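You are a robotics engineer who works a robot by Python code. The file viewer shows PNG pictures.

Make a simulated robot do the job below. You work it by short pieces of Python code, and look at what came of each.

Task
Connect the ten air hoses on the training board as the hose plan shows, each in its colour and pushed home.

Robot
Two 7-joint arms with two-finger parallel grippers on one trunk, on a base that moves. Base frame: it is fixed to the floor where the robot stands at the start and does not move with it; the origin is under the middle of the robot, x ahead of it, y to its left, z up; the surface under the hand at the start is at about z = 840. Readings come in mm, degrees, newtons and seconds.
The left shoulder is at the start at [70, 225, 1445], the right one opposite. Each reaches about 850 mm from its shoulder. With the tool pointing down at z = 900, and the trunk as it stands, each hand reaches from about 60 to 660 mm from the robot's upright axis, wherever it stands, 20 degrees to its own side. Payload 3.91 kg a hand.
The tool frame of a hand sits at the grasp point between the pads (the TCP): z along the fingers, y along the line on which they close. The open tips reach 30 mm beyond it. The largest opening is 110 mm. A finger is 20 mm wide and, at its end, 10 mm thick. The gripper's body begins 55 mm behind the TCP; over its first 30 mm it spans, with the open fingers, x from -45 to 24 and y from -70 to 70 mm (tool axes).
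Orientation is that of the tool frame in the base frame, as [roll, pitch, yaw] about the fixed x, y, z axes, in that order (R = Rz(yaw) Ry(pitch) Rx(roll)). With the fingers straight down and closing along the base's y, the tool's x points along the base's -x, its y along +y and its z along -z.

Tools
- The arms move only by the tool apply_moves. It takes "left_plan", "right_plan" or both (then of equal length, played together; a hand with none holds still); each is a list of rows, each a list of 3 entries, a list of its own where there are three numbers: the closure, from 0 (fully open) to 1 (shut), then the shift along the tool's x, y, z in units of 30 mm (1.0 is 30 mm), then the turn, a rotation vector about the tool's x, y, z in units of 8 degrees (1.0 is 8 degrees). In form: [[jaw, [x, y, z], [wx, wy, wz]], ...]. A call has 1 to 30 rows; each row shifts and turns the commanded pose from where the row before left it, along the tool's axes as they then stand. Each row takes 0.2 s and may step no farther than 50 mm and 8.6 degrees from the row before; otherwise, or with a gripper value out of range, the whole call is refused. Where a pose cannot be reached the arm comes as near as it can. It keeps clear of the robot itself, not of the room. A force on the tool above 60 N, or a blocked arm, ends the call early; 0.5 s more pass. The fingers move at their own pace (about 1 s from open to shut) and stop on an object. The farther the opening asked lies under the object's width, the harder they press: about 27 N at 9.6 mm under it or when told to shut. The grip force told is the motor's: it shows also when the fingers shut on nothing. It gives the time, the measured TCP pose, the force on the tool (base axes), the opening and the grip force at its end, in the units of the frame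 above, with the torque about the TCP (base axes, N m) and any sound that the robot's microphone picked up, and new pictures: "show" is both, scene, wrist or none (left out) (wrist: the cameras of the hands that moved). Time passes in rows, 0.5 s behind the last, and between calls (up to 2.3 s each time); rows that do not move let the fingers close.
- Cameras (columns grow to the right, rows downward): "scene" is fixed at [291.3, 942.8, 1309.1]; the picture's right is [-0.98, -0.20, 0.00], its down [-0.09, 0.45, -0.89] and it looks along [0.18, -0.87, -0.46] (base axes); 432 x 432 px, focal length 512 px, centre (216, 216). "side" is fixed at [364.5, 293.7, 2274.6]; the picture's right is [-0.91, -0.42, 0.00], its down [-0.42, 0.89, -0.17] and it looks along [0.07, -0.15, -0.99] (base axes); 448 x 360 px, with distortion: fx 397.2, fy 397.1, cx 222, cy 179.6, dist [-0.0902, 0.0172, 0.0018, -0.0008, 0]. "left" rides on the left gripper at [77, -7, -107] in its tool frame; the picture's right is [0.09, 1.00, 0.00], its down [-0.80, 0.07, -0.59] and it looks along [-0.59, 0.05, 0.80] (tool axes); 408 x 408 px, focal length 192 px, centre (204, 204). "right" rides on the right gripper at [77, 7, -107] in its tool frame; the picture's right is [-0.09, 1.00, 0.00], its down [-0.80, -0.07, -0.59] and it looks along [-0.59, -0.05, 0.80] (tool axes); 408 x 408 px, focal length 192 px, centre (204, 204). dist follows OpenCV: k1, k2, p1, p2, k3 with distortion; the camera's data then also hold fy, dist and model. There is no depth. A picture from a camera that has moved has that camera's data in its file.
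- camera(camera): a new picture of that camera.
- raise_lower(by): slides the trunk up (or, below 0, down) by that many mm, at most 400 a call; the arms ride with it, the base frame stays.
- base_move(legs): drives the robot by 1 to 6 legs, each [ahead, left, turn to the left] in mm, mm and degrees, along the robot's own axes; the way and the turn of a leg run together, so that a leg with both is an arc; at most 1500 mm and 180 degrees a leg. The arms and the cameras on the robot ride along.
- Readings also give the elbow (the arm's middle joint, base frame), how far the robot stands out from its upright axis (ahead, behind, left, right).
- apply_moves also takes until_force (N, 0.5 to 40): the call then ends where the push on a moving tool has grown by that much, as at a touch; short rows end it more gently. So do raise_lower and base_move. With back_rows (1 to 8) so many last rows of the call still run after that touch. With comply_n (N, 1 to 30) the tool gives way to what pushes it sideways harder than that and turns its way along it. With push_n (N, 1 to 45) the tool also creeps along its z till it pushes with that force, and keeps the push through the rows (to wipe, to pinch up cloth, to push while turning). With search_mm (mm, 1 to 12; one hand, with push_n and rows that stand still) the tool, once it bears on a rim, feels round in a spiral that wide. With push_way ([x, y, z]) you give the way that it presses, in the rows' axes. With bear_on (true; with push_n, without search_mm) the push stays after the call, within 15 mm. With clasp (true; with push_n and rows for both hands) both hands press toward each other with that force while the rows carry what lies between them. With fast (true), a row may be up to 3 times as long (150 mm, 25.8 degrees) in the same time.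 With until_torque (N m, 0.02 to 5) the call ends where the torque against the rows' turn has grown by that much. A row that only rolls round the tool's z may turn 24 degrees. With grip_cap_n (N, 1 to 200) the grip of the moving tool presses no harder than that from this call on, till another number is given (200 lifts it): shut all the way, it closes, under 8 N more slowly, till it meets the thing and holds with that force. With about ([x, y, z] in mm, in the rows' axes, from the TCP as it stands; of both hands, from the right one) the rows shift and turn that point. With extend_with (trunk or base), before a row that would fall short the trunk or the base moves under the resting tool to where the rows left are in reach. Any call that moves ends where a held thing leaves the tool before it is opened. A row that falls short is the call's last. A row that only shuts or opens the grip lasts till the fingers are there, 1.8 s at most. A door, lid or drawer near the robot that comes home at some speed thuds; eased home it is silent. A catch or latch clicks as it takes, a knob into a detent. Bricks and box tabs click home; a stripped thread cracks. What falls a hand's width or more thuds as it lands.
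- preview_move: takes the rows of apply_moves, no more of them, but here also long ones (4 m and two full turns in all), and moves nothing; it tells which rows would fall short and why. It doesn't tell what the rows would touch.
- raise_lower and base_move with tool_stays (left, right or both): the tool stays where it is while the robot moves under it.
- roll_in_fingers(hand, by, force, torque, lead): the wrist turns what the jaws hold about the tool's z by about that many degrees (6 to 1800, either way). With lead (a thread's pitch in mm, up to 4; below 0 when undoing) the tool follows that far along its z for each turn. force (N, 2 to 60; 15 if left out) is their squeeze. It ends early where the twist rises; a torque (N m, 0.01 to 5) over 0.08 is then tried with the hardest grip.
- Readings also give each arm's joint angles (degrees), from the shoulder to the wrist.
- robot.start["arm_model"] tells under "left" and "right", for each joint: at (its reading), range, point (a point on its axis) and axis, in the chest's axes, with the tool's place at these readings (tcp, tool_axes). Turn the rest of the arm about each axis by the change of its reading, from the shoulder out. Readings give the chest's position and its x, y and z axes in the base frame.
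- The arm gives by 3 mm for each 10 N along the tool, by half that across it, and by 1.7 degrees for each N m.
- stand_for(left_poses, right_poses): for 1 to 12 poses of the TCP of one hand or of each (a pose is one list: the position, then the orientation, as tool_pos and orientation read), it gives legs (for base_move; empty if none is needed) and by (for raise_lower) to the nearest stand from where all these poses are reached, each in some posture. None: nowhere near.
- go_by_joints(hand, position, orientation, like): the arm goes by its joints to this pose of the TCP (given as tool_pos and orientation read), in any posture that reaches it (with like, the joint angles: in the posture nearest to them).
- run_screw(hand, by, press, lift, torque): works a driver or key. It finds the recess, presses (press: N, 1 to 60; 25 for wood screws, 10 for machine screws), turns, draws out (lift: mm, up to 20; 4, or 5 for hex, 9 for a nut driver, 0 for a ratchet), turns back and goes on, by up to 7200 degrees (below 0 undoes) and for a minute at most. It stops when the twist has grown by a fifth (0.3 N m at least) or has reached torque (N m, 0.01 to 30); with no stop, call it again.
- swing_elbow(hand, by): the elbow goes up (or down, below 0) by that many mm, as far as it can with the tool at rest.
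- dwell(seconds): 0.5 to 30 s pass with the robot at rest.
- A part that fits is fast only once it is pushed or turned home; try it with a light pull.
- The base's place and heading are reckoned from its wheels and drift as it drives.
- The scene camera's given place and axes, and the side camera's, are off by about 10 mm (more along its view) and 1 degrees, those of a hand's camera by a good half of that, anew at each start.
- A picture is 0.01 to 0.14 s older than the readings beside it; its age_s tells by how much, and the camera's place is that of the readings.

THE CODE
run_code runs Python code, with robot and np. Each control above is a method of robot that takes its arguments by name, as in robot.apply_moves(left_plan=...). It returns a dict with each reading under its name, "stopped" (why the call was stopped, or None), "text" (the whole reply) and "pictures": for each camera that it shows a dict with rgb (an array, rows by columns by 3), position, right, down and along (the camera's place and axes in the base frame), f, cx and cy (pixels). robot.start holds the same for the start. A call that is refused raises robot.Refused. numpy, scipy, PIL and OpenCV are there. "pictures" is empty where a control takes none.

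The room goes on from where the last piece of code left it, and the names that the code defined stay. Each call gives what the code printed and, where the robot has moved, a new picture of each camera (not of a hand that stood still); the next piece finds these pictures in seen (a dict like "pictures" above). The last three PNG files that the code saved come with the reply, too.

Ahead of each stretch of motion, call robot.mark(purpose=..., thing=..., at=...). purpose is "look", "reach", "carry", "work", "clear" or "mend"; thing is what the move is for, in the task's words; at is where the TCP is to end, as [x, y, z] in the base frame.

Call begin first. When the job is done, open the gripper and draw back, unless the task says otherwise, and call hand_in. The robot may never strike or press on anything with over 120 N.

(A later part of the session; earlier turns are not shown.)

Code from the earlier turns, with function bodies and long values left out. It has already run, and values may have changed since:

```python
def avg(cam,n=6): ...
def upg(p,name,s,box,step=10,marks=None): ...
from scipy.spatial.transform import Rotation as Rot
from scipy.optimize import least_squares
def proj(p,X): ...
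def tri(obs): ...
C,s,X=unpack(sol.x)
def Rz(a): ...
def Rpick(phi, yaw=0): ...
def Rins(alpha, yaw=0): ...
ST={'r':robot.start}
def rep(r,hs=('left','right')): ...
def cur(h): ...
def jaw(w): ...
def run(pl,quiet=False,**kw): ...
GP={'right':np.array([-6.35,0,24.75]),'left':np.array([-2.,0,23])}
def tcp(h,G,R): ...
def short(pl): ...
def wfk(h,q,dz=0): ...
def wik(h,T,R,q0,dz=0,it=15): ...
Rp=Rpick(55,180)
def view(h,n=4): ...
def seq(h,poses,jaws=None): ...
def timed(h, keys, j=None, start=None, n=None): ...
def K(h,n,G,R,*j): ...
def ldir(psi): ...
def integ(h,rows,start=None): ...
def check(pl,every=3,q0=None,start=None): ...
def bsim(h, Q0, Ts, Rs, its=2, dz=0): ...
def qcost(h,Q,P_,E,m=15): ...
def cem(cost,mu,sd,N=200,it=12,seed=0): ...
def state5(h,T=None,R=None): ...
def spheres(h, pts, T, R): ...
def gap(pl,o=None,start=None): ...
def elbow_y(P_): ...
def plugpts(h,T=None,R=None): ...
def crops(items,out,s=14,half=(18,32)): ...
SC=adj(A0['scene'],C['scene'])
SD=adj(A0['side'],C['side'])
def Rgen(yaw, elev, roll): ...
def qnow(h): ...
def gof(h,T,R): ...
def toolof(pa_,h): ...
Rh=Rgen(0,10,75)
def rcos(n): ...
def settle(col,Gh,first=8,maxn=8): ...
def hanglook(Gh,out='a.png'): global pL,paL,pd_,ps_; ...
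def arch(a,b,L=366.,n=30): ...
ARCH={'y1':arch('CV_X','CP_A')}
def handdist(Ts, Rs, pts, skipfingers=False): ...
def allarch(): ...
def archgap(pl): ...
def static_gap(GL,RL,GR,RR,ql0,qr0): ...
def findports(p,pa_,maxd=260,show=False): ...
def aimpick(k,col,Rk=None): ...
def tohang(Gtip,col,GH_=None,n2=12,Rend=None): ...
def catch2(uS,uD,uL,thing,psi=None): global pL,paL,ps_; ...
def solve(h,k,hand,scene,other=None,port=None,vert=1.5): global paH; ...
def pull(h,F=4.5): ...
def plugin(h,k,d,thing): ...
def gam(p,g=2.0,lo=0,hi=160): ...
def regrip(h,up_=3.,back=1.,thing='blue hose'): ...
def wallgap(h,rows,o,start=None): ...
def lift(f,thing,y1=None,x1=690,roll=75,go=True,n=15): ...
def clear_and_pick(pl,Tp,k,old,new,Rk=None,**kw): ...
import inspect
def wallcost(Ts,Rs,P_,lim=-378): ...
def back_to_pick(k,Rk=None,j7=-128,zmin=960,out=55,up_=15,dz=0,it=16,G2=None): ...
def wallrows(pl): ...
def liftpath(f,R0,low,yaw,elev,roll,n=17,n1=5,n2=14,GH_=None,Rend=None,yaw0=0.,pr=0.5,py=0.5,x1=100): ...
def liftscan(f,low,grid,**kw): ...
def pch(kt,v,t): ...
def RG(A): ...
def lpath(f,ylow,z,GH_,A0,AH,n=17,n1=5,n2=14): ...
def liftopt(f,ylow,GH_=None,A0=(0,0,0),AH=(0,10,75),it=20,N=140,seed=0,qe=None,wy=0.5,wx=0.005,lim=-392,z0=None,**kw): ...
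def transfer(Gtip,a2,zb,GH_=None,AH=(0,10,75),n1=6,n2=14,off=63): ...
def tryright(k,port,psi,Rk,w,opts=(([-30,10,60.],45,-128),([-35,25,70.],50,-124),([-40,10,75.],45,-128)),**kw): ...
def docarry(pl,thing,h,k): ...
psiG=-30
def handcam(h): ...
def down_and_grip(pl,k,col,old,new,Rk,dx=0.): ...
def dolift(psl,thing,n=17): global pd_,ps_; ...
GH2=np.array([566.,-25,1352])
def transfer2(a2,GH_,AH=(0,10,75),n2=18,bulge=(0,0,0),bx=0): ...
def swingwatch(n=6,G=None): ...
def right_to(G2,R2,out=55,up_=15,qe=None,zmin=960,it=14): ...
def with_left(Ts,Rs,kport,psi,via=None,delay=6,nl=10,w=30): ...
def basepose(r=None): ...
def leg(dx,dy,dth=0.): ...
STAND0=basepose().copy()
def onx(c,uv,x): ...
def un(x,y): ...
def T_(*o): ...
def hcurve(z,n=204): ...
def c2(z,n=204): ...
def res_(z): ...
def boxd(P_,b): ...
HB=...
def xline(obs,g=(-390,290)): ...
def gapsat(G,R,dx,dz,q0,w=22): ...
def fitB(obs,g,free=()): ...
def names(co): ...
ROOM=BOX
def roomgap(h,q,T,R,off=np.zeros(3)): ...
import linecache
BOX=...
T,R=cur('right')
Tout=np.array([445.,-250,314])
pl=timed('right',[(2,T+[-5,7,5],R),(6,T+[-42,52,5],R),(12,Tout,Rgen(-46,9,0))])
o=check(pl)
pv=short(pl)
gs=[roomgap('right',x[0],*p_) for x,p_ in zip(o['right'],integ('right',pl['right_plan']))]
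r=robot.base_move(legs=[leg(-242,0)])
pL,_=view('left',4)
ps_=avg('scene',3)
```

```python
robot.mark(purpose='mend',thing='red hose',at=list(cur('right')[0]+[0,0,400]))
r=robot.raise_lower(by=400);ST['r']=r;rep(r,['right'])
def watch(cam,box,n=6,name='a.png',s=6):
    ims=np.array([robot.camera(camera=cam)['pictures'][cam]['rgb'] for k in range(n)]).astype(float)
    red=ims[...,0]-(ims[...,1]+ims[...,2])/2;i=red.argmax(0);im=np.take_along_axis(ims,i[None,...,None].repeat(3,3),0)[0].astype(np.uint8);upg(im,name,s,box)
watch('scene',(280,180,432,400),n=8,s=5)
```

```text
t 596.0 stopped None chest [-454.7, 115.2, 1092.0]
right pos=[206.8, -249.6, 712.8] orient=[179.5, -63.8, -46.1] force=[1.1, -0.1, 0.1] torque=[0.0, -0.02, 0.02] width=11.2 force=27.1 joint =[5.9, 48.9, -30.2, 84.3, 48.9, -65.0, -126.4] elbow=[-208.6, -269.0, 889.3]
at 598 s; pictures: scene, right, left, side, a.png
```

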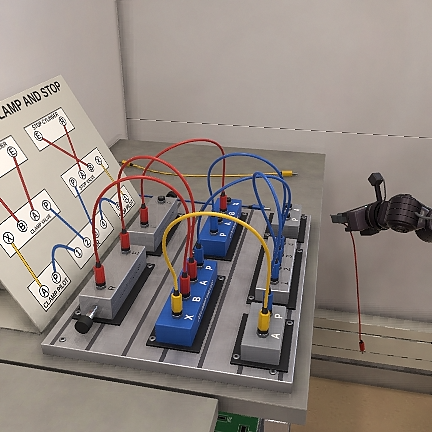

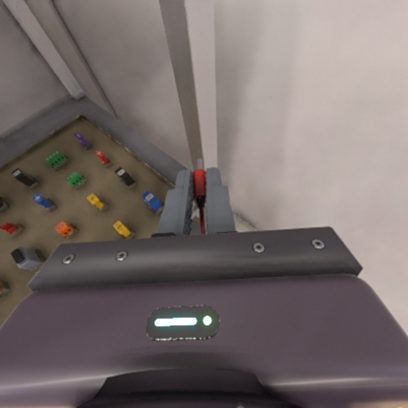

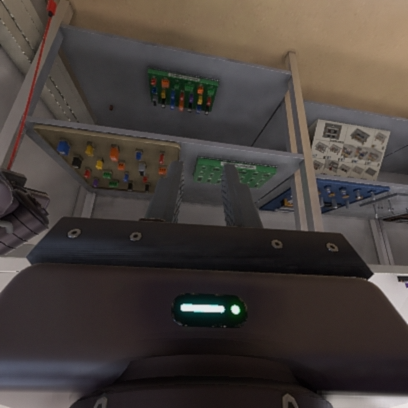

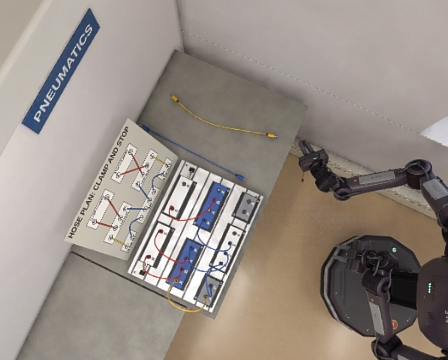

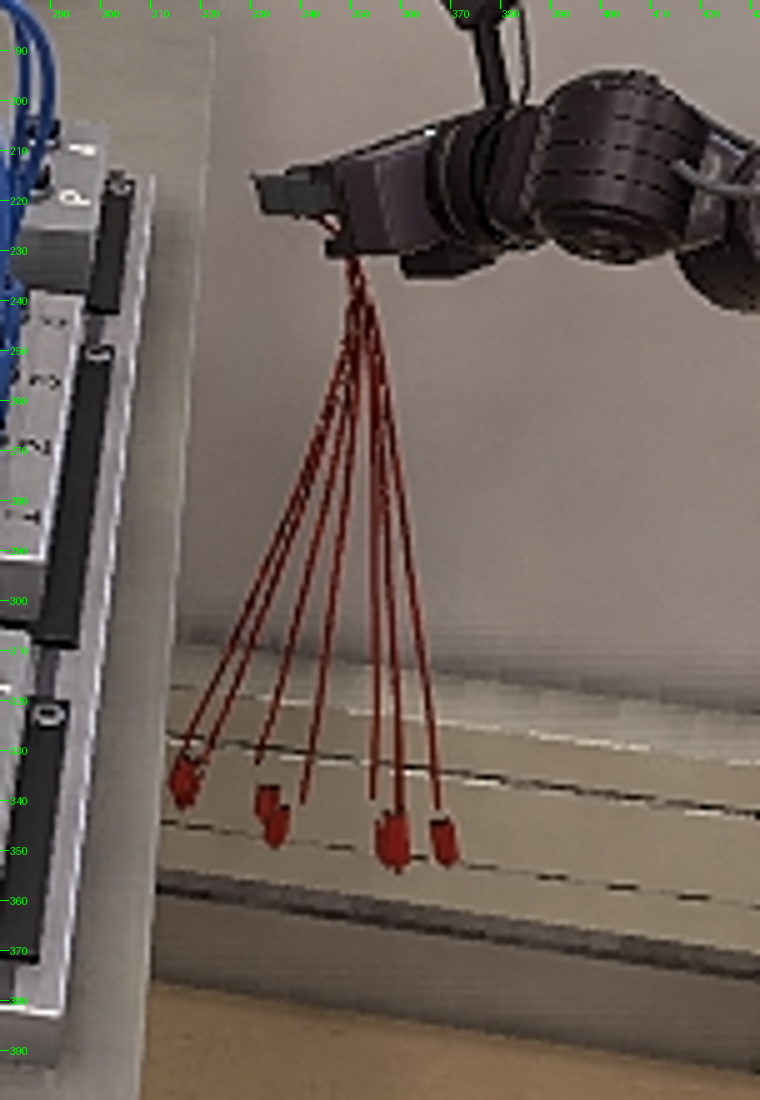

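```python
robot.mark(purpose='mend',thing='red hose',at=list(cur('right')[0]+[0,0,220]))
r=robot.raise_lower(by=220);ST['r']=r;rep(r,['right'])
OFFB=np.r_[basepose()[:2]-STAND0[:2],0];G0=gof('right',*cur('right'));Gend=GH2+OFFB;A0_=np.array([-46,9,0.]);AH_=np.array([0,10,75.])
def hpath(z,n=18):
    u=np.r_[0,rcos(n)];bl=(4*u*(1-u))[:,None];sk=bl*(2*u-1)[:,None]
    G=G0+np.outer(u,Gend-G0)+bl*z[:3];A=A0_+np.outer(u,AH_-A0_)+bl*z[3:6]+sk*z[6:9];Rs=RG(A);return G-Rs@GP['right'],Rs,G,A
def hcost(Z):
    L=[hpath(z,24) for z in Z];Ts=np.array([l[0] for l in L]);Rs=np.array([l[1] for l in L]);G=np.array([l[2] for l in L]);q0=qnow('right')
    Q,P_,E=bsim('right',q0,Ts+(wfk('right',q0)[0]-Ts[0,0]),Rs)
    return qcost('right',Q,P_,E,m=12)+(np.clip(-380-elbow_y(P_),0,None)**2).max(1)+wallcost(Ts,Rs,P_)+0.03*((Q[:,-1]-[13,35,44,133,-71,-20,-31])**2).sum(1)+0.003*(Z[:,:3]**2).sum(1)+0.02*(Z[:,3:]**2).sum(1)+(np.clip(G[...,0]-235,0,None)**2).max(1)
b=cem(hcost,np.zeros(9),[30,30,30,10,10,15,10,10,15],N=120,it=14);print(b[0].round(),b[1].round())
for n in(18,24):
    Ts,Rs,G,A=hpath(b[1],n);pl=seq('right',list(zip(Ts[1:],Rs[1:])));print(n,max(np.linalg.norm(r_[1])*30 for r_ in pl['right_plan']).round(1),max(np.linalg.norm(r_[2])*8 for r_ in pl['right_plan']).round(1))
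o=check(pl);print('gap',min(gap(pl,o)),'elbow',elbow_y(np.array([x[2] for x in o['right']])).min().round(),wallgap('right',pl['right_plan'],o['right']).round(),short(pl));print(G[::4].round().tolist())
```

```text
t 601.6 stopped None chest [-452.7, 115.4, 1310.3]
right pos=[207.0, -249.4, 931.9] orient=[179.5, -63.8, -46.1] force=[0.6, -0.5, -0.5] torque=[0.0, -0.04, -0.04] width=11.2 force=27.2 joint =[5.9, 49.2, -30.4, 84.6, 48.9, -65.3, -126.2] elbow=[-208.2, -266.7, 1108.3]
11.0 [12. -1. -6.  4. -3.  0. -2.  4. -2.]
18 52.6 9.7
24 39.6 7.3
right end q [ 14.  37.  42. 133. -70. -21. -29.] min margin [ 46.  48. 102.  11.  14.  50.  46.] err 0.0 elbow y min -293 z min 1045 end elbow [-188. -231. 1087.]
gap 130 elbow -365.0 -355.0 (24, 'every row is in reach')
[[221.0, -264.0, 914.0], [220.0, -257.0, 926.0], [212.0, -217.0, 996.0], [191.0, -142.0, 1127.0], [162.0, -68.0, 1263.0], [142.0, -27.0, 1339.0], [138.0, -20.0, 1352.0]]
at 604 s; pictures: scene, right, left, side
```

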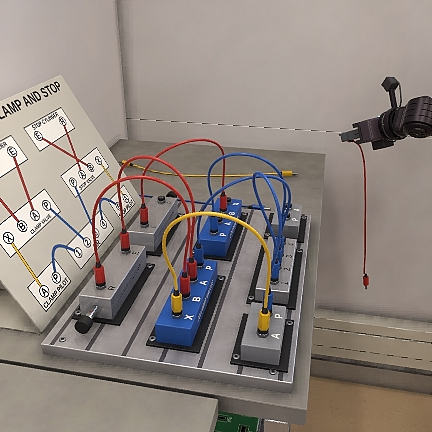

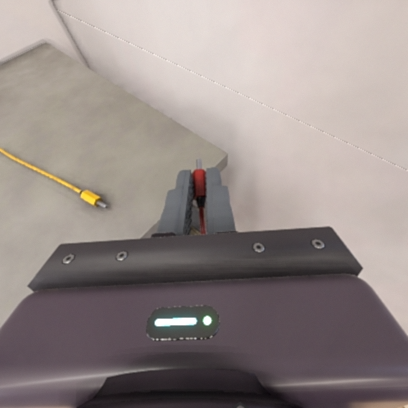

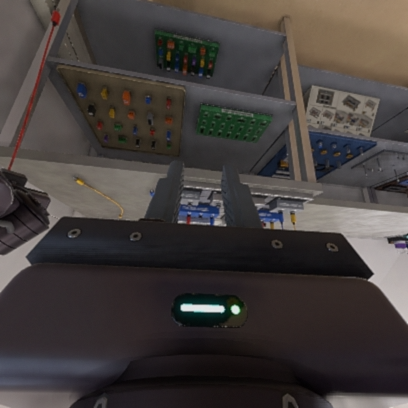

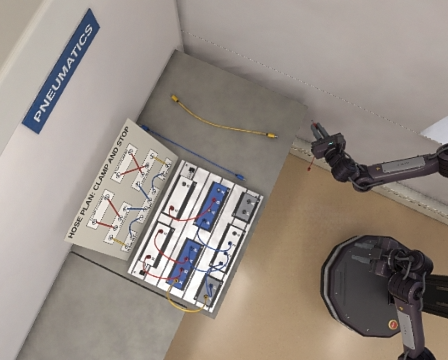

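```python
robot.mark(purpose='carry',thing='red hose',at=list(tcp('right',GH2,Rh)));r=run(pl)
if not r['stopped']:
    r=robot.dwell(seconds=4);ST['r']=r
    watch('side',(240,90,448,260),n=6,s=6)
    print(basepose(),STAND0,cur('left')[0])
    # drift of the wheel reckoning, from the ports seen by the left camera
    pL,_=view('left',4);paL=handcam('left');upg(pL,'b.png',8,(150,170,310,235),marks=proj(paL,np.array([X[k] for k in('SP_A','SP_P','A4','SV_X','SV_A','SC_R')])))
```

```text
t 609.8 stopped None chest [-453.3, 116.1, 1313.0]
right pos=[119.7, -38.0, 1356.4] orient=[-90.5, -18.2, -56.3] force=[-0.6, 0.0, 0.1] torque=[-0.03, 0.01, 0.02] width=11.1 force=27.2 joint =[10.8, 38.6, 41.9, 133.8, -67.0, -20.0, -28.8] elbow=[-196.7, -241.3, 1091.4]
  | right joints allow a turn about the tool's z of: [200.0, -150.0]
[-457.9  117.5   19.2] [-30.4 112.1  19.8] [ -62.3  105.3 1017.5]
at 617 s; pictures: scene, right, side, a.png, b.png
```

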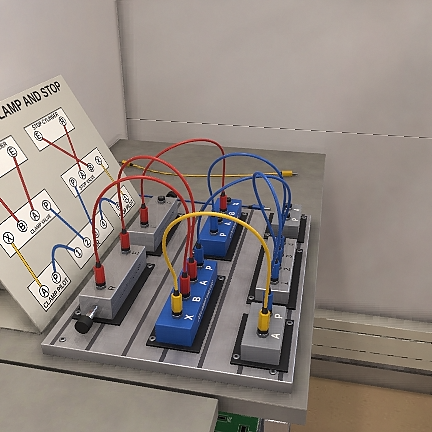

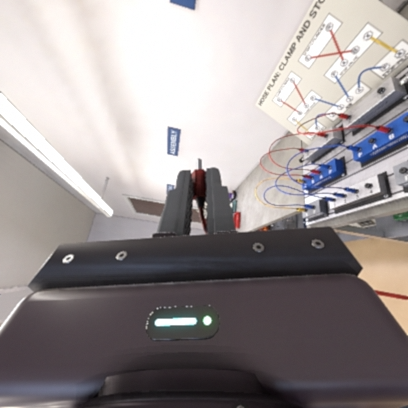

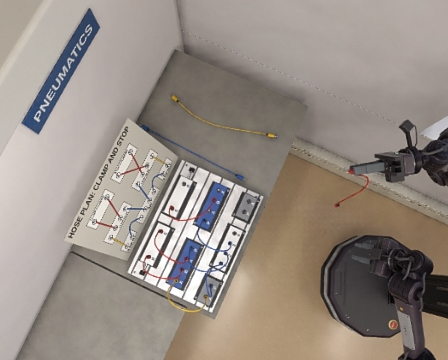

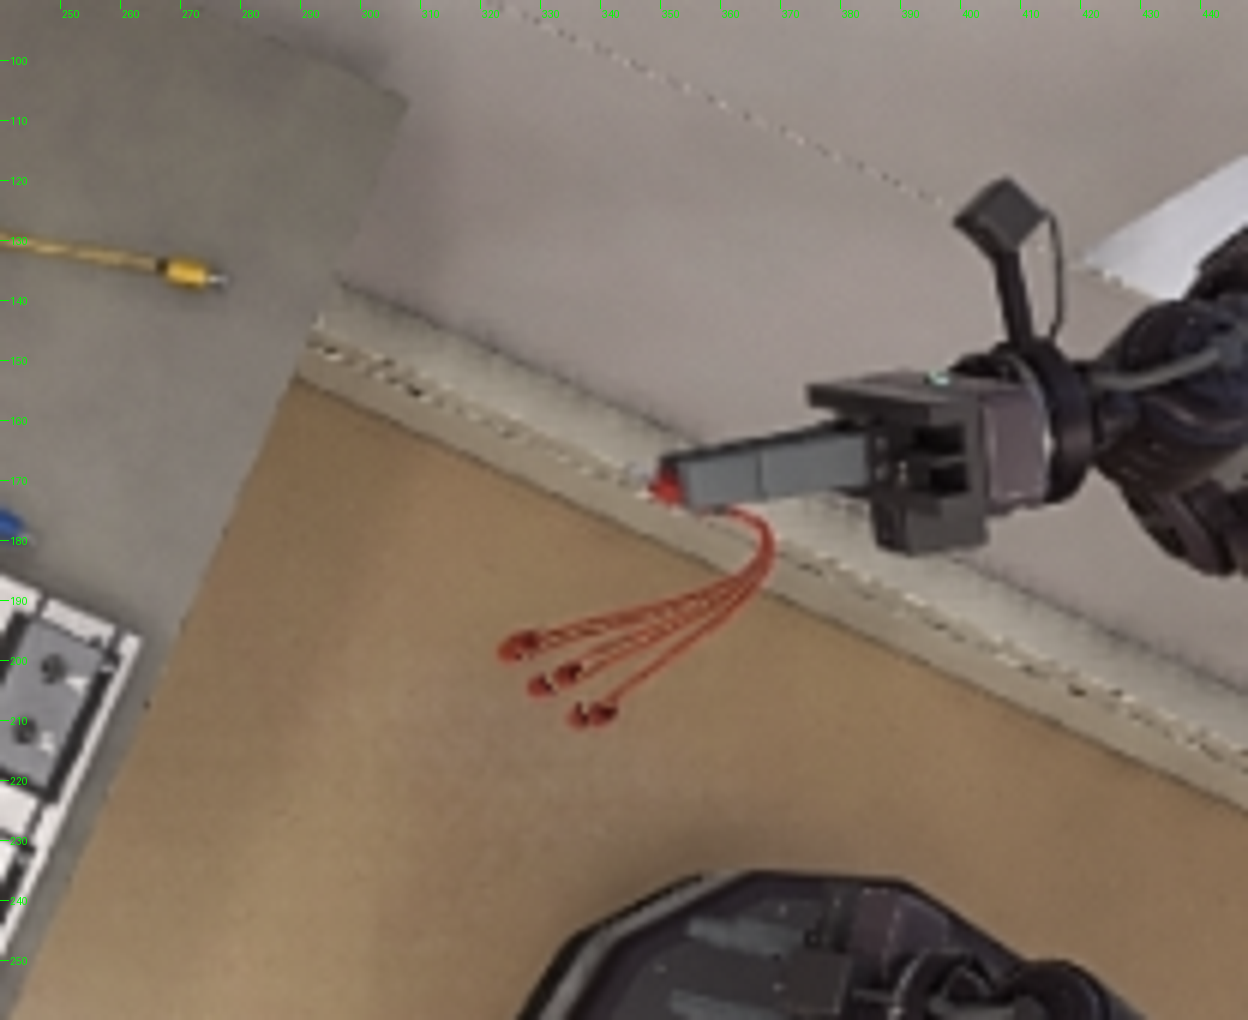

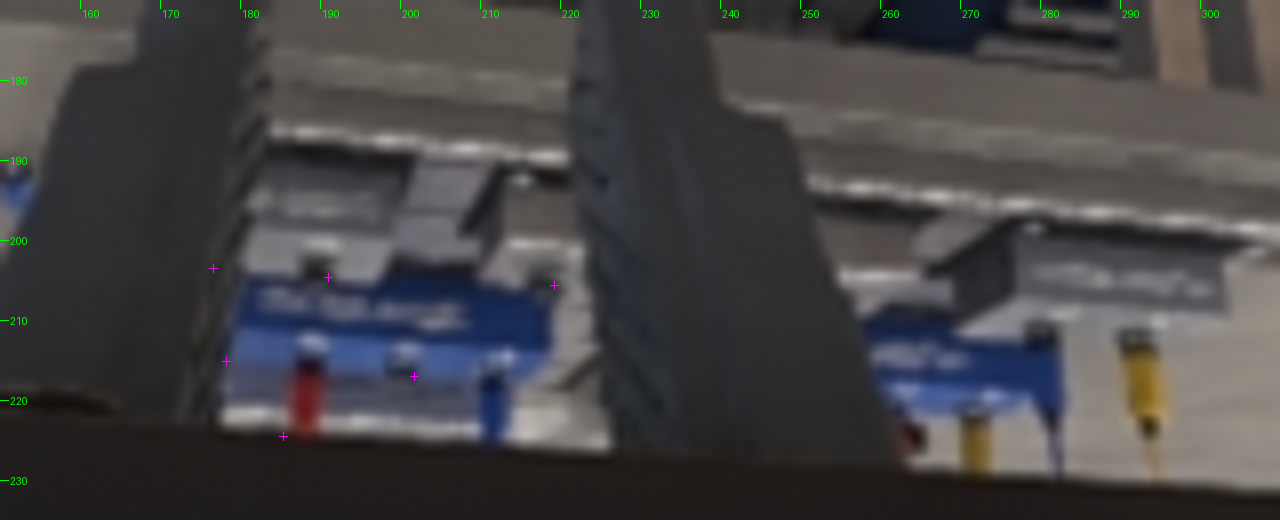

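```python
dv=STAND0-basepose()
robot.mark(purpose='carry',thing='red hose',at=list(tcp('right',GH2,Rh)))
r=robot.base_move(legs=[leg(dv[0]+3,dv[1],dv[2])]);ST['r']=r;rep(r,['left','right']);print(basepose(),STAND0)
Gh=gof('right',*cur('right'))+[-64,14,-375];settle('r',Gh,first=12,maxn=10);hanglook(Gh)
for nm,c_ in(('scene',SC),('side',SD),('left',paL)): print(nm,proj(c_,Gh)[0].round(1))
ob=findports(pL,paL,show=True)
```

```text
t 621.1 stopped None chest [-4.9, 123.5, 1312.2]
left pos=[387.2, 110.7, 1016.3] orient=[179.5, 34.9, -175.7] force=[-0.5, 0.1, 0.3] torque=[0.03, -0.02, -0.01] width=30.0 force=0.0 joint =[21.8, -3.7, -59.5, 107.1, -50.5, -101.0, 95.3] elbow=[111.0, 366.9, 1039.5]
right pos=[567.7, -32.8, 1354.7] orient=[-90.4, -18.0, -56.5] force=[0.0, -0.5, -0.5] torque=[-0.03, -0.03, -0.02] width=11.1 force=26.7 joint =[10.7, 38.6, 42.0, 133.9, -67.1, -19.9, -28.7] elbow=[248.3, -234.2, 1092.6]
[-10.6 127.6  18.9] [-30.4 112.1  19.8]
t 633.3 motion 91.0
t 639.3 motion 2.2
scene [199.9 141.7]
side [209.9 153.5]
left [109.2 196.2]
A4 0.79 [350.7  19.3] [-5.7  2.6] |
at 639 s; pictures: scene, right, left, side, a.png
```

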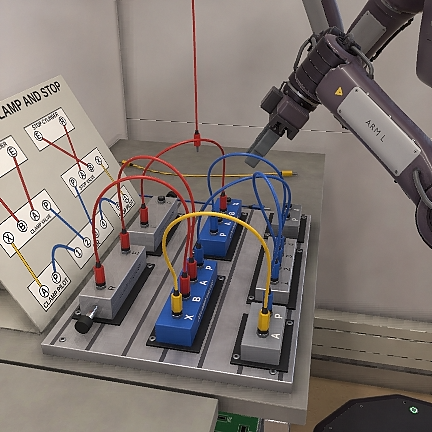

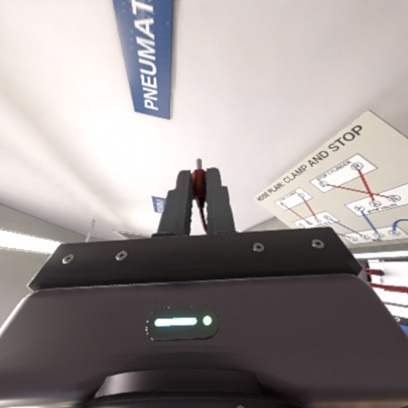

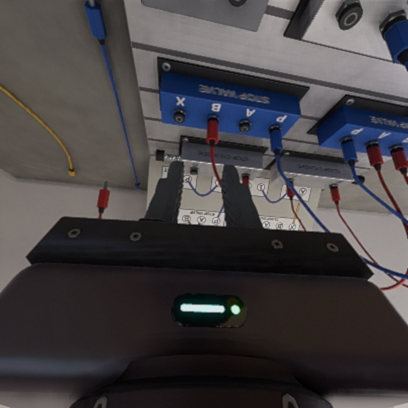

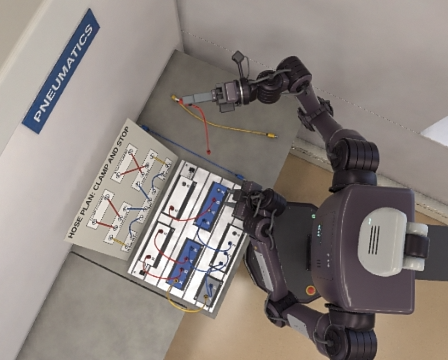

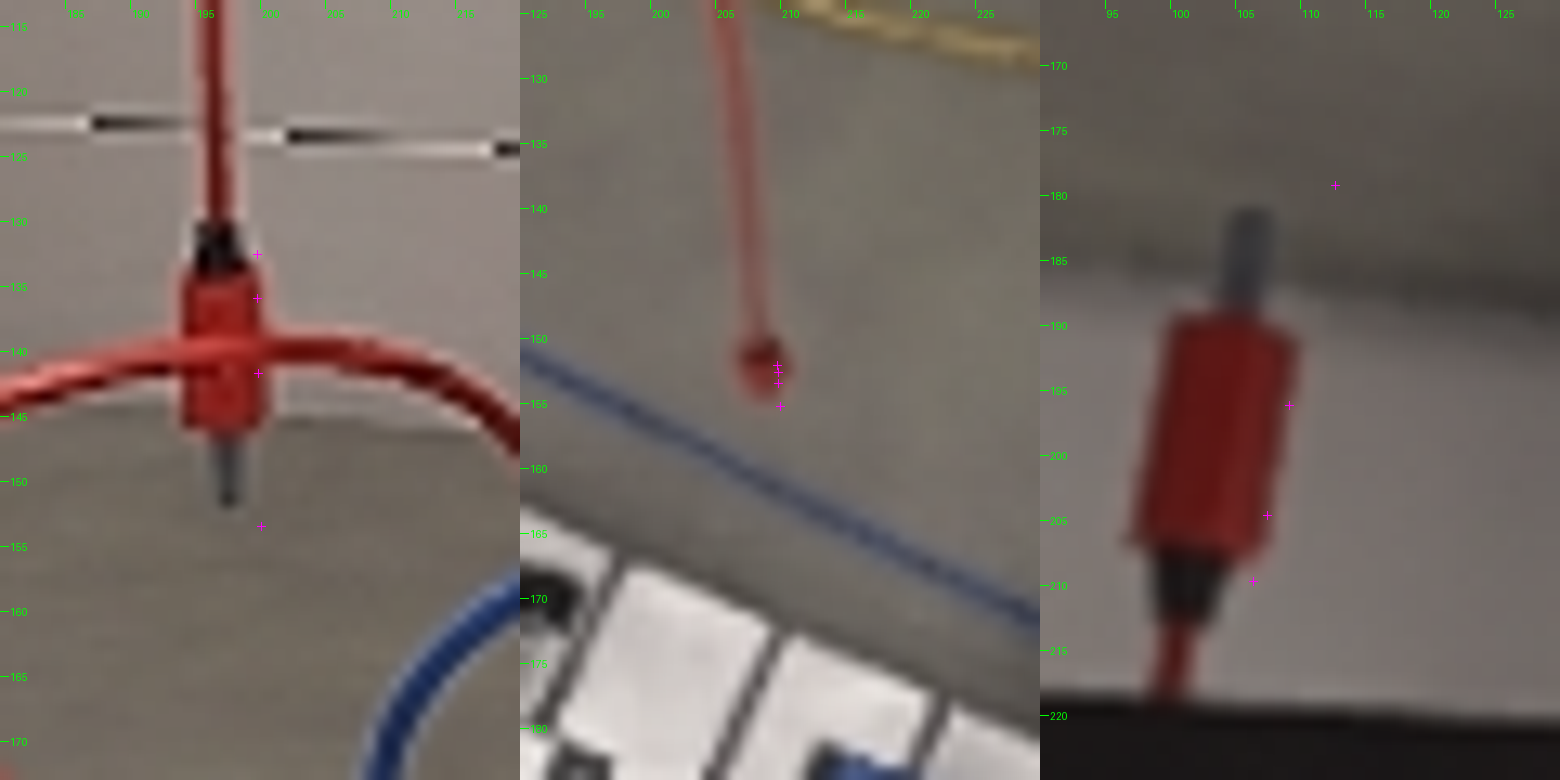

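```python
pL,paL=view('left',6);ks=['SV_X','SV_A','A4','SP_P','SV_B','SV_P','CV_P','CV_A','SC_E','A3']
upg(gam(pL,1.5,0,170),'a.png',6,(150,0,408,200),marks=proj(paL,np.array([X[k] for k in ks])));print(dict(zip(ks,proj(paL,np.array([X[k] for k in ks])).round(1).tolist())));print(SC.keys(),SD.keys(),C.keys())
```

```text
{'SV_X': [183.6, 119.6], 'SV_A': [249.3, 129.1], 'A4': [356.4, 16.7], 'SP_P': [244.1, -6.8], 'SV_B': [217.3, 124.5], 'SV_P': [279.9, 133.6], 'CV_P': [353.0, 144.0], 'CV_A': [379.3, 147.7], 'SC_E': [249.7, 178.8], 'A3': [402.5, 28.1]}
dict_keys(['position', 'right', 'down', 'along', 'f', 'cx', 'cy', 'age_s', 'rgb', 'sd']) dict_keys(['position', 'right', 'down', 'along', 'f', 'cx', 'cy', 'fy', 'dist', 'model', 'age_s', 'rgb', 'sd']) dict_keys(['scene', 'side', 'left', 'right'])
at 639 s; pictures: a.png
```

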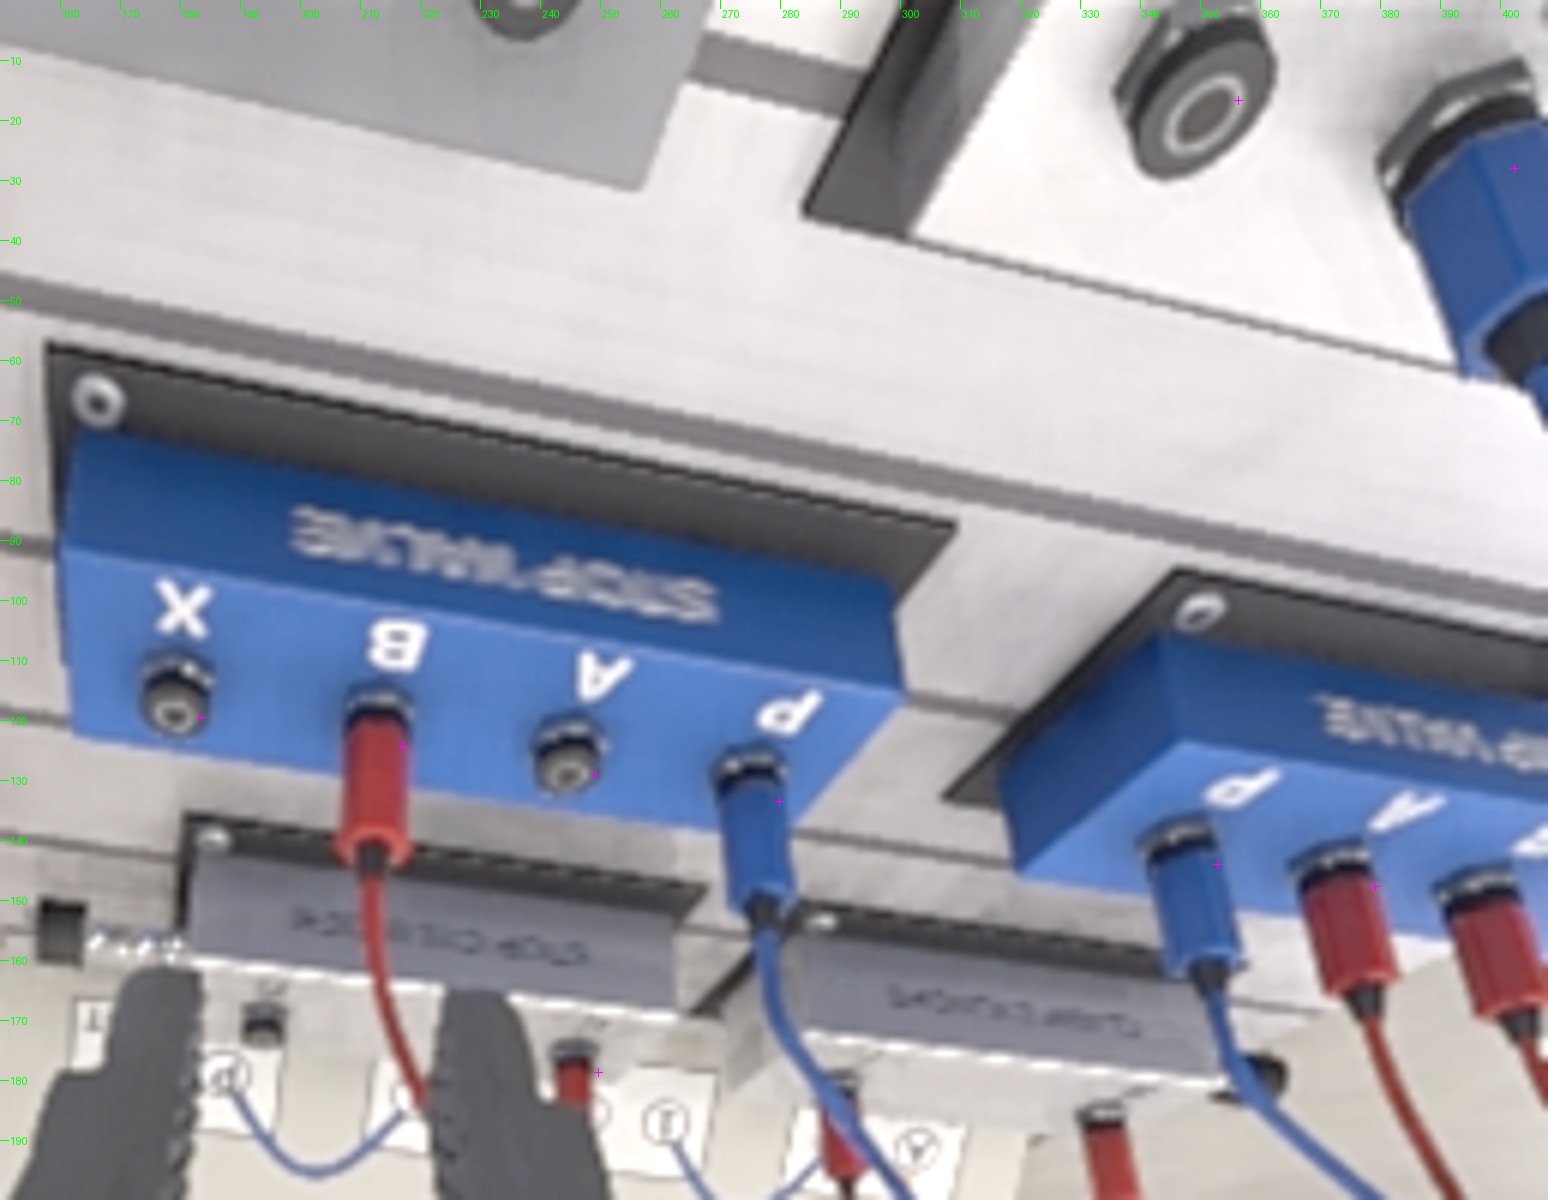

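```python
obs={'SV_X':(179.0,119.1),'SV_A':(244.4,129.0),'A4':(350.7,19.3),'SC_R':(193.9,172.5)};cc=np.array([420.,150,0])
tf=lambda P_,z:(np.asarray(P_)-cc)@Rz(z[2]).T+cc+[z[0],z[1],0]
s_=least_squares(lambda z:np.r_[(proj(paL,tf([X[k] for k in obs],z))-np.array(list(obs.values()))).ravel()/0.4,z[2]/0.5],np.zeros(3));zd=s_.x;print(zd,s_.fun.round(1))
Xold={k:v.copy() for k,v in X.items()}
for k in X: X[k]=tf(X[k],zd)
for k in ARCH: ARCH[k]=tf(ARCH[k],zd)
def tfcam(c_): return dict(c_,position=tf(c_['position'],zd),**{a:Rz(zd[2])@np.array(c_[a]) for a in('right','down','along')})
SC=tfcam(SC);SD=tfcam(SD)
ob=findports(pL,paL,show=True);print(proj(SC,X['SV_X']),proj(SD,X['SV_X']))
print(tri([(SC,(197.2,140.0)),(SD,(208.7,152.3))]),tri([(SC,(197.2,140.0)),(SD,(208.7,152.3)),(paL,(103.2,198.3))]))
```

```text
[ 0.75 -4.63 -1.13] [ 0.5 -0.9  1.2  0.5 -0.9 -0.5 -0.1  1.  -2.3]
A4 0.78 [350.7  19.3] [0.4 0.2] | SV_A 0.7 [244.9 129.2] [-0. -0.] | SV_X 0.8 [179.2 119.3] [-0.   0.6] | [[227.55 198.73]] [[218.64 189.95]]
[524.73  -6.73 979.82] [524.73  -6.73 979.79]
at 639 s; pictures: none, as the robot has not moved
```

```python
def catch(Hc,thing,psi=None):
    psi=psiG if psi is None else psi;Rg=Rins(35,psi);G_=state5('left');pre=Hc-ldir(psi)*42+[0,0,3]
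    ang=np.degrees(Rot.from_matrix(cur('left')[1].T@Rg).magnitude());n1=int(max(4,np.ceil(np.linalg.norm(pre-G_)/26),np.ceil(ang/5.5)))
    pl=timed('left',[K('left',n1,pre,Rg,jaw(34)),K('left',n1+4,Hc,Rg,jaw(28))]);pl['left_plan']+=[[1.0,[0,0,0],[0,0,0]]]
    o=check(pl);pv=short(pl);print(min(gap(pl,o)),pv);archgap(pl)
    if 'every row' not in pv[1]: return
    robot.mark(purpose='reach',thing=thing,at=list(tcp('left',Hc,Rg)))
    r=run(pl)
    global pL,paL,ps_
    pL,paL=view('left',3);ps_=avg('scene',2);Tt,Rt=toolof(paL,'left');print('plug in hand by sight',Rt.T@(Hc-Tt))
    crops([(ps_,SC,plugpts('left',Tt,Rt)),(pL,paL,plugpts('left',Tt,Rt))],'a.png',s=12,half=(24,36))
catch2((197.2,140.0),(208.7,152.3),(103.2,198.3),'red hose',psi=-22)
```

```text
refined ['A4', 'SV_A', 'SV_X'] [-0.07 -0.29  0.18  0.02 -0.01  0.01]
plug [525.06  -6.99 979.4 ] [ 0.2  0.5 -0.3 -0.2 -0.1  0.3] reading - sight [ 1.07 -0.11  0.96]
left end q [ 47. -17. -66.  70. -46. -64.  80.] min margin [89.  6. 81. 39. 30. 17. 78.] err 0.0 elbow y min 326 z min 1043 end elbow [ 217.  326. 1126.]
134 (11, 'every row is in reach')
left to arches [21, 21, 33, 28, 26, 28, 33, 39, 45, 48, 48] tip 38
t 643.0 stopped None chest [-3.7, 123.5, 1311.7]
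left pos=[509.2, -0.1, 998.3] orient=[179.9, 35.0, 158.1] force=[-0.1, -0.4, -0.4] torque=[-0.01, -0.01, -0.01] width=12.2 force=27.2 joint =[57.2, -17.1, -74.4, 67.5, -54.3, -55.0, 97.7] elbow=[245.3, 335.0, 1165.4]
  | left joints allow a turn about the tool's z of: [100.0, 0.0]
plug in hand by sight [-6.51 -0.9  25.42]
at 643 s; pictures: scene, left, side, a.png
```

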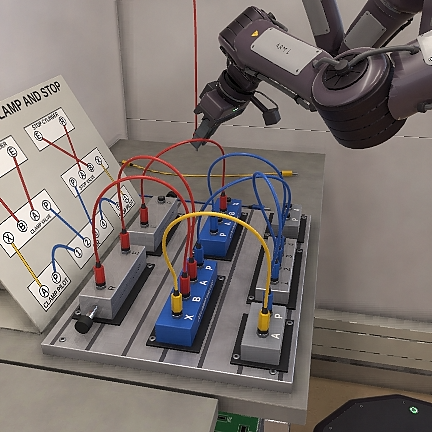

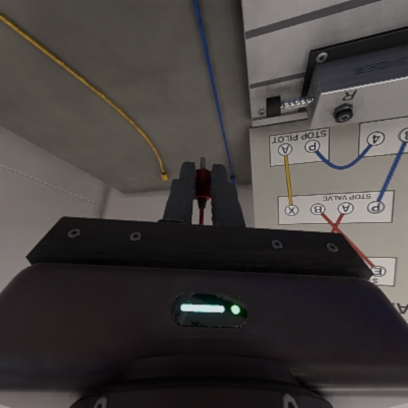

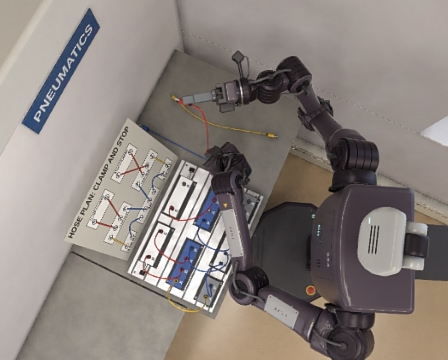

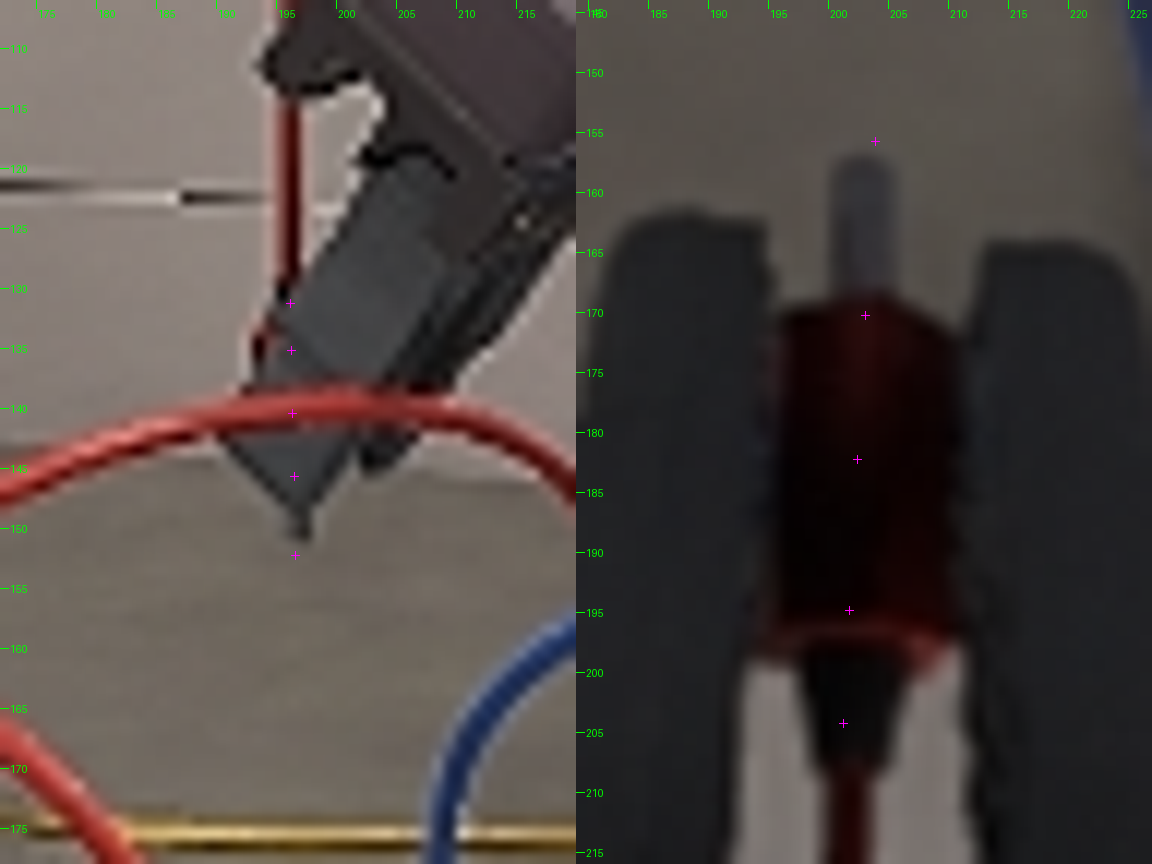

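```python
ps_=avg('scene',3);pd_=avg('side',3)
upg(ps_,'a.png',6,(110,120,310,270),marks=proj(SC,np.vstack([ARCH['r3'],ARCH['b3']])[::2]));upg(pd_,'b.png',9,(150,160,270,270),marks=proj(SD,np.vstack([ARCH['r3'],ARCH['b3']])[::2]))
ql0=[28,0,-57,100,-55,-88,95]
for psi in(0,10,20,30):
    print('SV_A',psi,[round(handdist(tcp('left',X['SV_A']+[0,0,z],Rins(35,psi)),Rins(35,psi),allarch())) for z in(12,25,38,44)],wik('left',tcp('left',X['SV_A']+[0,0,25],Rins(35,psi)),Rins(35,psi),ql0)[0].round())
for psr in (70,80):
  for G,psi in [((400,125,985.),5),((390,140,980.),10),((400,150,965.),15),((385,120,990.),10)]:
    print(psr,G,psi,static_gap(np.array(G),Rins(35,psi),X['SC_R']+[0,0,25],Rins(35,psr),ql0,[30,25,-25,91,-70,-38,48]))
```

```text
SV_A 0 [11, 11, 11, 7] [ 36.  11. -67. 101. -49. -76. 102.]
SV_A 10 [5, 6, 8, 10] [ 34.   7. -67.  98. -47. -84. 106.]
SV_A 20 [1, 1, 1, 5] [ 33.   3. -67.  95. -42. -92. 110.]
SV_A 30 [-3, -3, -3, 2] [ 32.  -0. -67.  91. -38. -98. 114.]
70 (400, 125, 985.0) 5 (76, 36, 48, array([ 21.,  -1., -59., 108., -54., -99.,  99.]), array([ 19.,  39., -14.,  94., -74., -26.,  45.]))
70 (390, 140, 980.0) 10 (89, 35, 48, array([  20.,    1.,  -60.,  110.,  -53., -102.,  103.]), array([ 19.,  39., -14.,  94., -74., -26.,  45.]))
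70 (400, 150, 965.0) 15 (87, 32, 48, array([  23.,    2.,  -62.,  107.,  -48., -101.,  106.]), array([ 19.,  39., -14.,  94., -74., -26.,  45.]))
70 (385, 120, 990.0) 10 (87, 51, 48, array([  20.,   -2.,  -61.,  109.,  -52., -105.,  103.]), array([ 19.,  39., -14.,  94., -74., -26.,  45.]))
80 (400, 125, 985.0) 5 (86, 36, 56, array([ 21.,  -1., -59., 108., -54., -99.,  99.]), array([ 24.,  38., -16.,  88., -78., -21.,  36.]))
80 (390, 140, 980.0) 10 (100, 35, 56, array([  20.,    1.,  -60.,  110.,  -53., -102.,  103.]), array([ 24.,  38., -16.,  88., -78., -21.,  36.]))
80 (400, 150, 965.0) 15 (98, 32, 56, array([  23.,    2.,  -62.,  107.,  -48., -101.,  106.]), array([ 24.,  38., -16.,  88., -78., -21.,  36.]))
80 (385, 120, 990.0) 10 (96, 51, 56, array([  20.,   -2.,  -61.,  109.,  -52., -105.,  103.]), array([ 24.,  38., -16.,  88., -78., -21.,  36.]))
at 643 s; pictures: a.png, b.png
```

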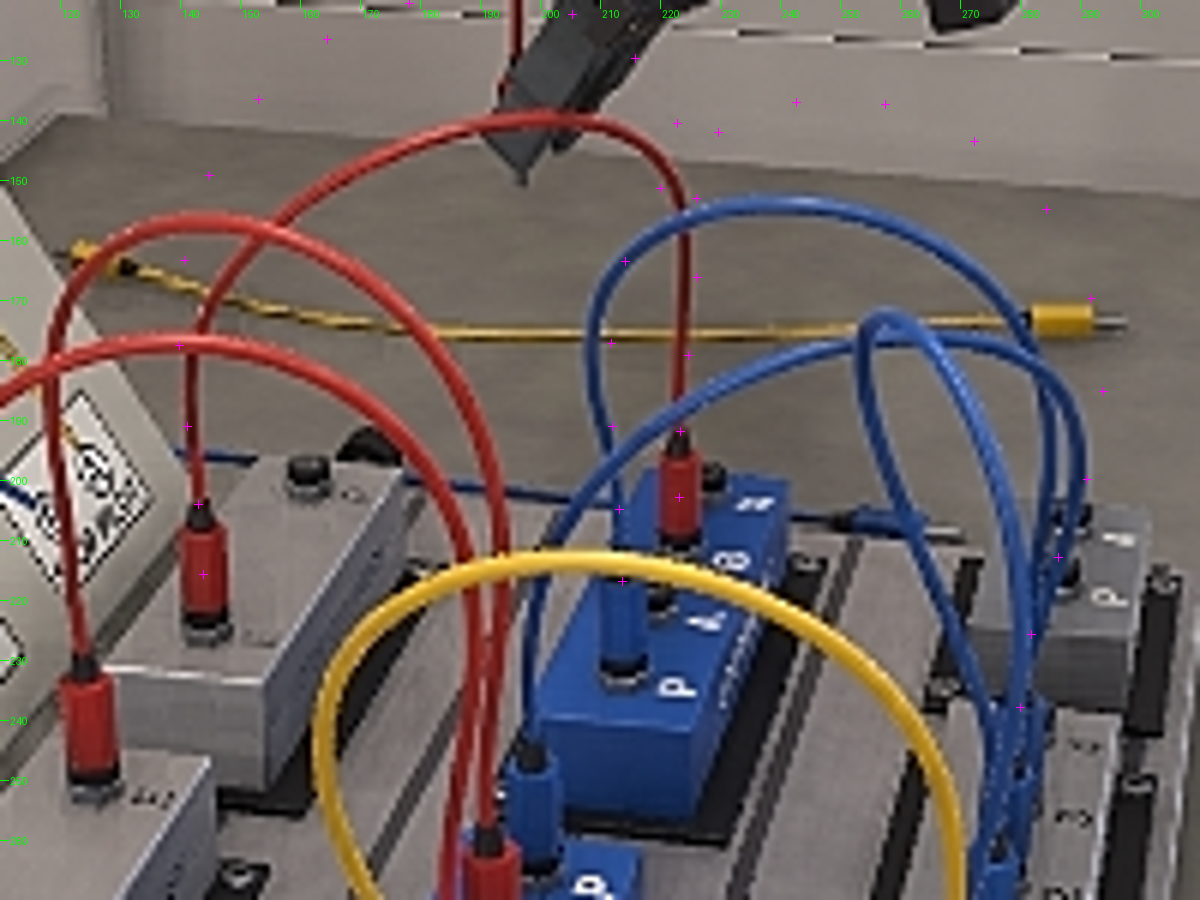

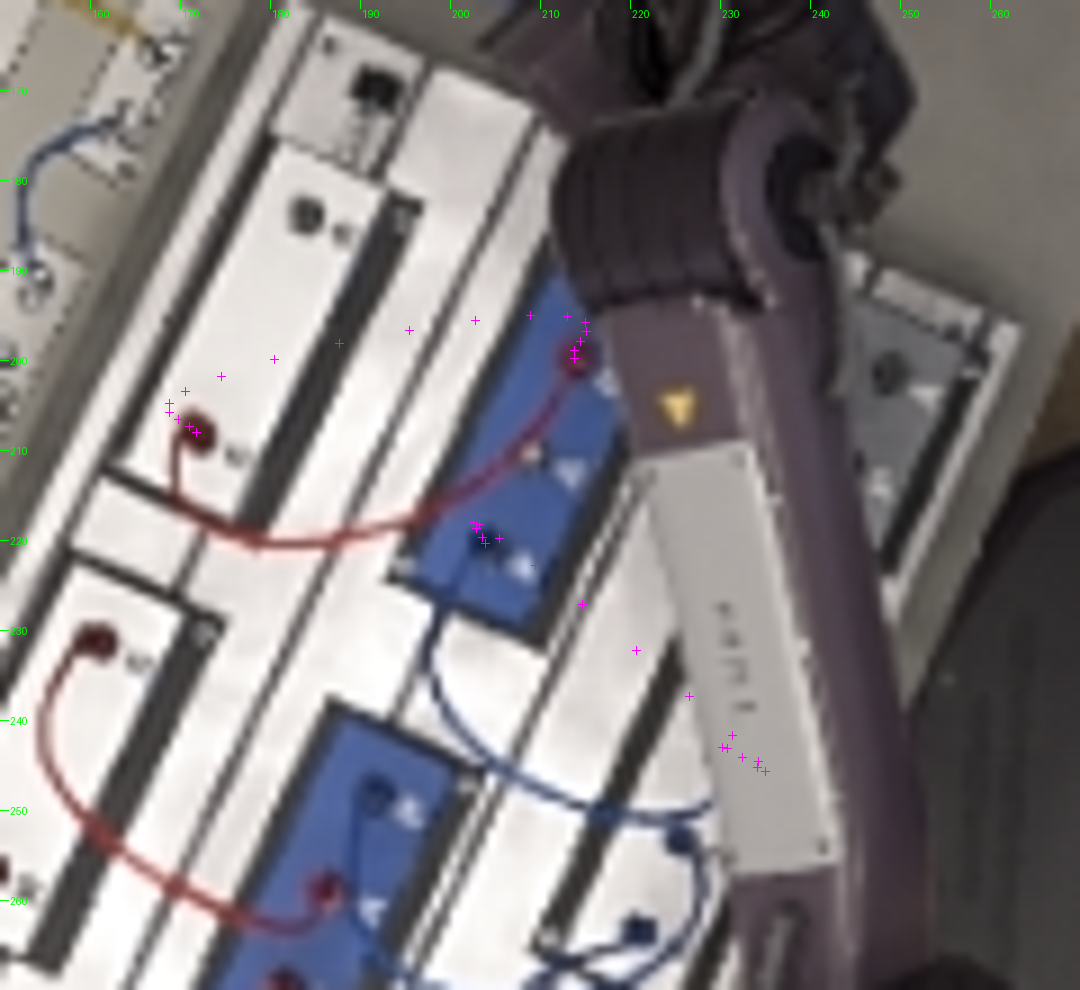

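```python
def fitarch(a,b_,obs,lean=40):
    A_=X[a]+[0,0,32];B_=X[b_]+[0,0,32];base=arch(a,b_)[2:-2];u=np.linspace(0,1,len(base));N_=7
    basis=np.array([np.sin(np.pi*u)*np.sin(np.pi*(k+1)*u) for k in range(N_)]).T
    cur_=lambda z:base+basis@z.reshape(N_,3)
    def f_(z):
        P_=cur_(z);o=[]
        for c_,qs in obs:
            uv=proj(c_,P_);a_=uv[:-1];d_=np.diff(uv,axis=0)
            for q_ in qs:
                t=np.clip(((q_-a_)*d_).sum(1)/((d_*d_).sum(1)+1e-9),0,1);o.append(np.linalg.norm(a_+d_*t[:,None]-q_,axis=1).min())
        ds=np.linalg.norm(np.diff(P_,axis=0),axis=1);return np.r_[o,(ds-ds.mean())*0.5,(ds.sum()-366)*0.1,np.diff(P_,3,axis=0).ravel()*0.5]
    z0=np.zeros((N_,3));z0[0,1]=lean;s_=least_squares(f_,z0.ravel());P_=cur_(s_.x);n_=sum(len(o_[1]) for o_ in obs)
    print(a,b_,'rms',np.sqrt((s_.fun[:n_]**2).mean()).round(2),'len',np.linalg.norm(np.diff(P_,axis=0),axis=1).sum().round(),P_[::3].round().tolist())
    return np.vstack([X[a]+[0,0,10],X[a]+[0,0,22],P_,X[b_]+[0,0,22],X[b_]+[0,0,10]])
ARCH['r3']=fitarch('SC_E','SV_B',[(SC,[(142,195),(141.7,183),(144,172),(150,162.5),(157,156),(170,146.5),(185,141),(200,139.3),(211,141),(219,146),(223,153),(224,165),(223.5,182)]),(SD,[(169.5,211),(169.7,215.5),(174,218.5),(181,220.4),(189,219.7),(196,217.7),(203,213.5),(208,209),(212,203.5)])])
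ARCH['b3']=fitarch('SV_P','A3',[(SC,[(212,197),(209.5,186),(208.3,176),(210,167),(216,159),(225,155),(240,153.8),(255,157),(268,163),(277,171),(283,180),(284.3,190),(283.3,205)]),(SD,[(201.5,224),(198.5,229),(197.7,234),(200,240),(206,245.5),(214,249.5),(222,251),(228,250)])])
for psi in(-10,0,10,20,30):
    print('SV_A',psi,[round(handdist(tcp('left',X['SV_A']+[0,0,z],Rins(35,psi)),Rins(35,psi),allarch())) for z in(12,25,38,44)])
print(X['SV_A'],X['SV_B'])
```

```text
SC_E SV_B rms 0.19 len 367.0 [[570.0, 212.0, 938.0], [568.0, 220.0, 973.0], [557.0, 236.0, 1004.0], [537.0, 246.0, 1033.0], [508.0, 243.0, 1055.0], [477.0, 226.0, 1062.0], [455.0, 199.0, 1051.0], [445.0, 171.0, 1030.0], [444.0, 148.0, 1002.0], [446.0, 132.0, 969.0], [448.0, 127.0, 933.0]]
SV_P A3 rms 0.18 len 367.0 [[450.0, 207.0, 933.0], [451.0, 218.0, 967.0], [451.0, 239.0, 998.0], [447.0, 258.0, 1029.0], [429.0, 275.0, 1055.0], [396.0, 284.0, 1066.0], [361.0, 282.0, 1055.0], [339.0, 270.0, 1029.0], [334.0, 257.0, 996.0], [335.0, 246.0, 961.0], [337.0, 242.0, 924.0]]
SV_A -10 [9, 10, 9, 10]
SV_A 0 [9, 9, 8, 7]
SV_A 10 [6, 8, 5, 4]
SV_A 20 [3, 5, 2, 2]
SV_A 30 [1, 1, -1, -2]
[448.92 167.16 900.61] [447.82 127.13 900.56]
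at 643 s; pictures: none, as the robot has not moved
```

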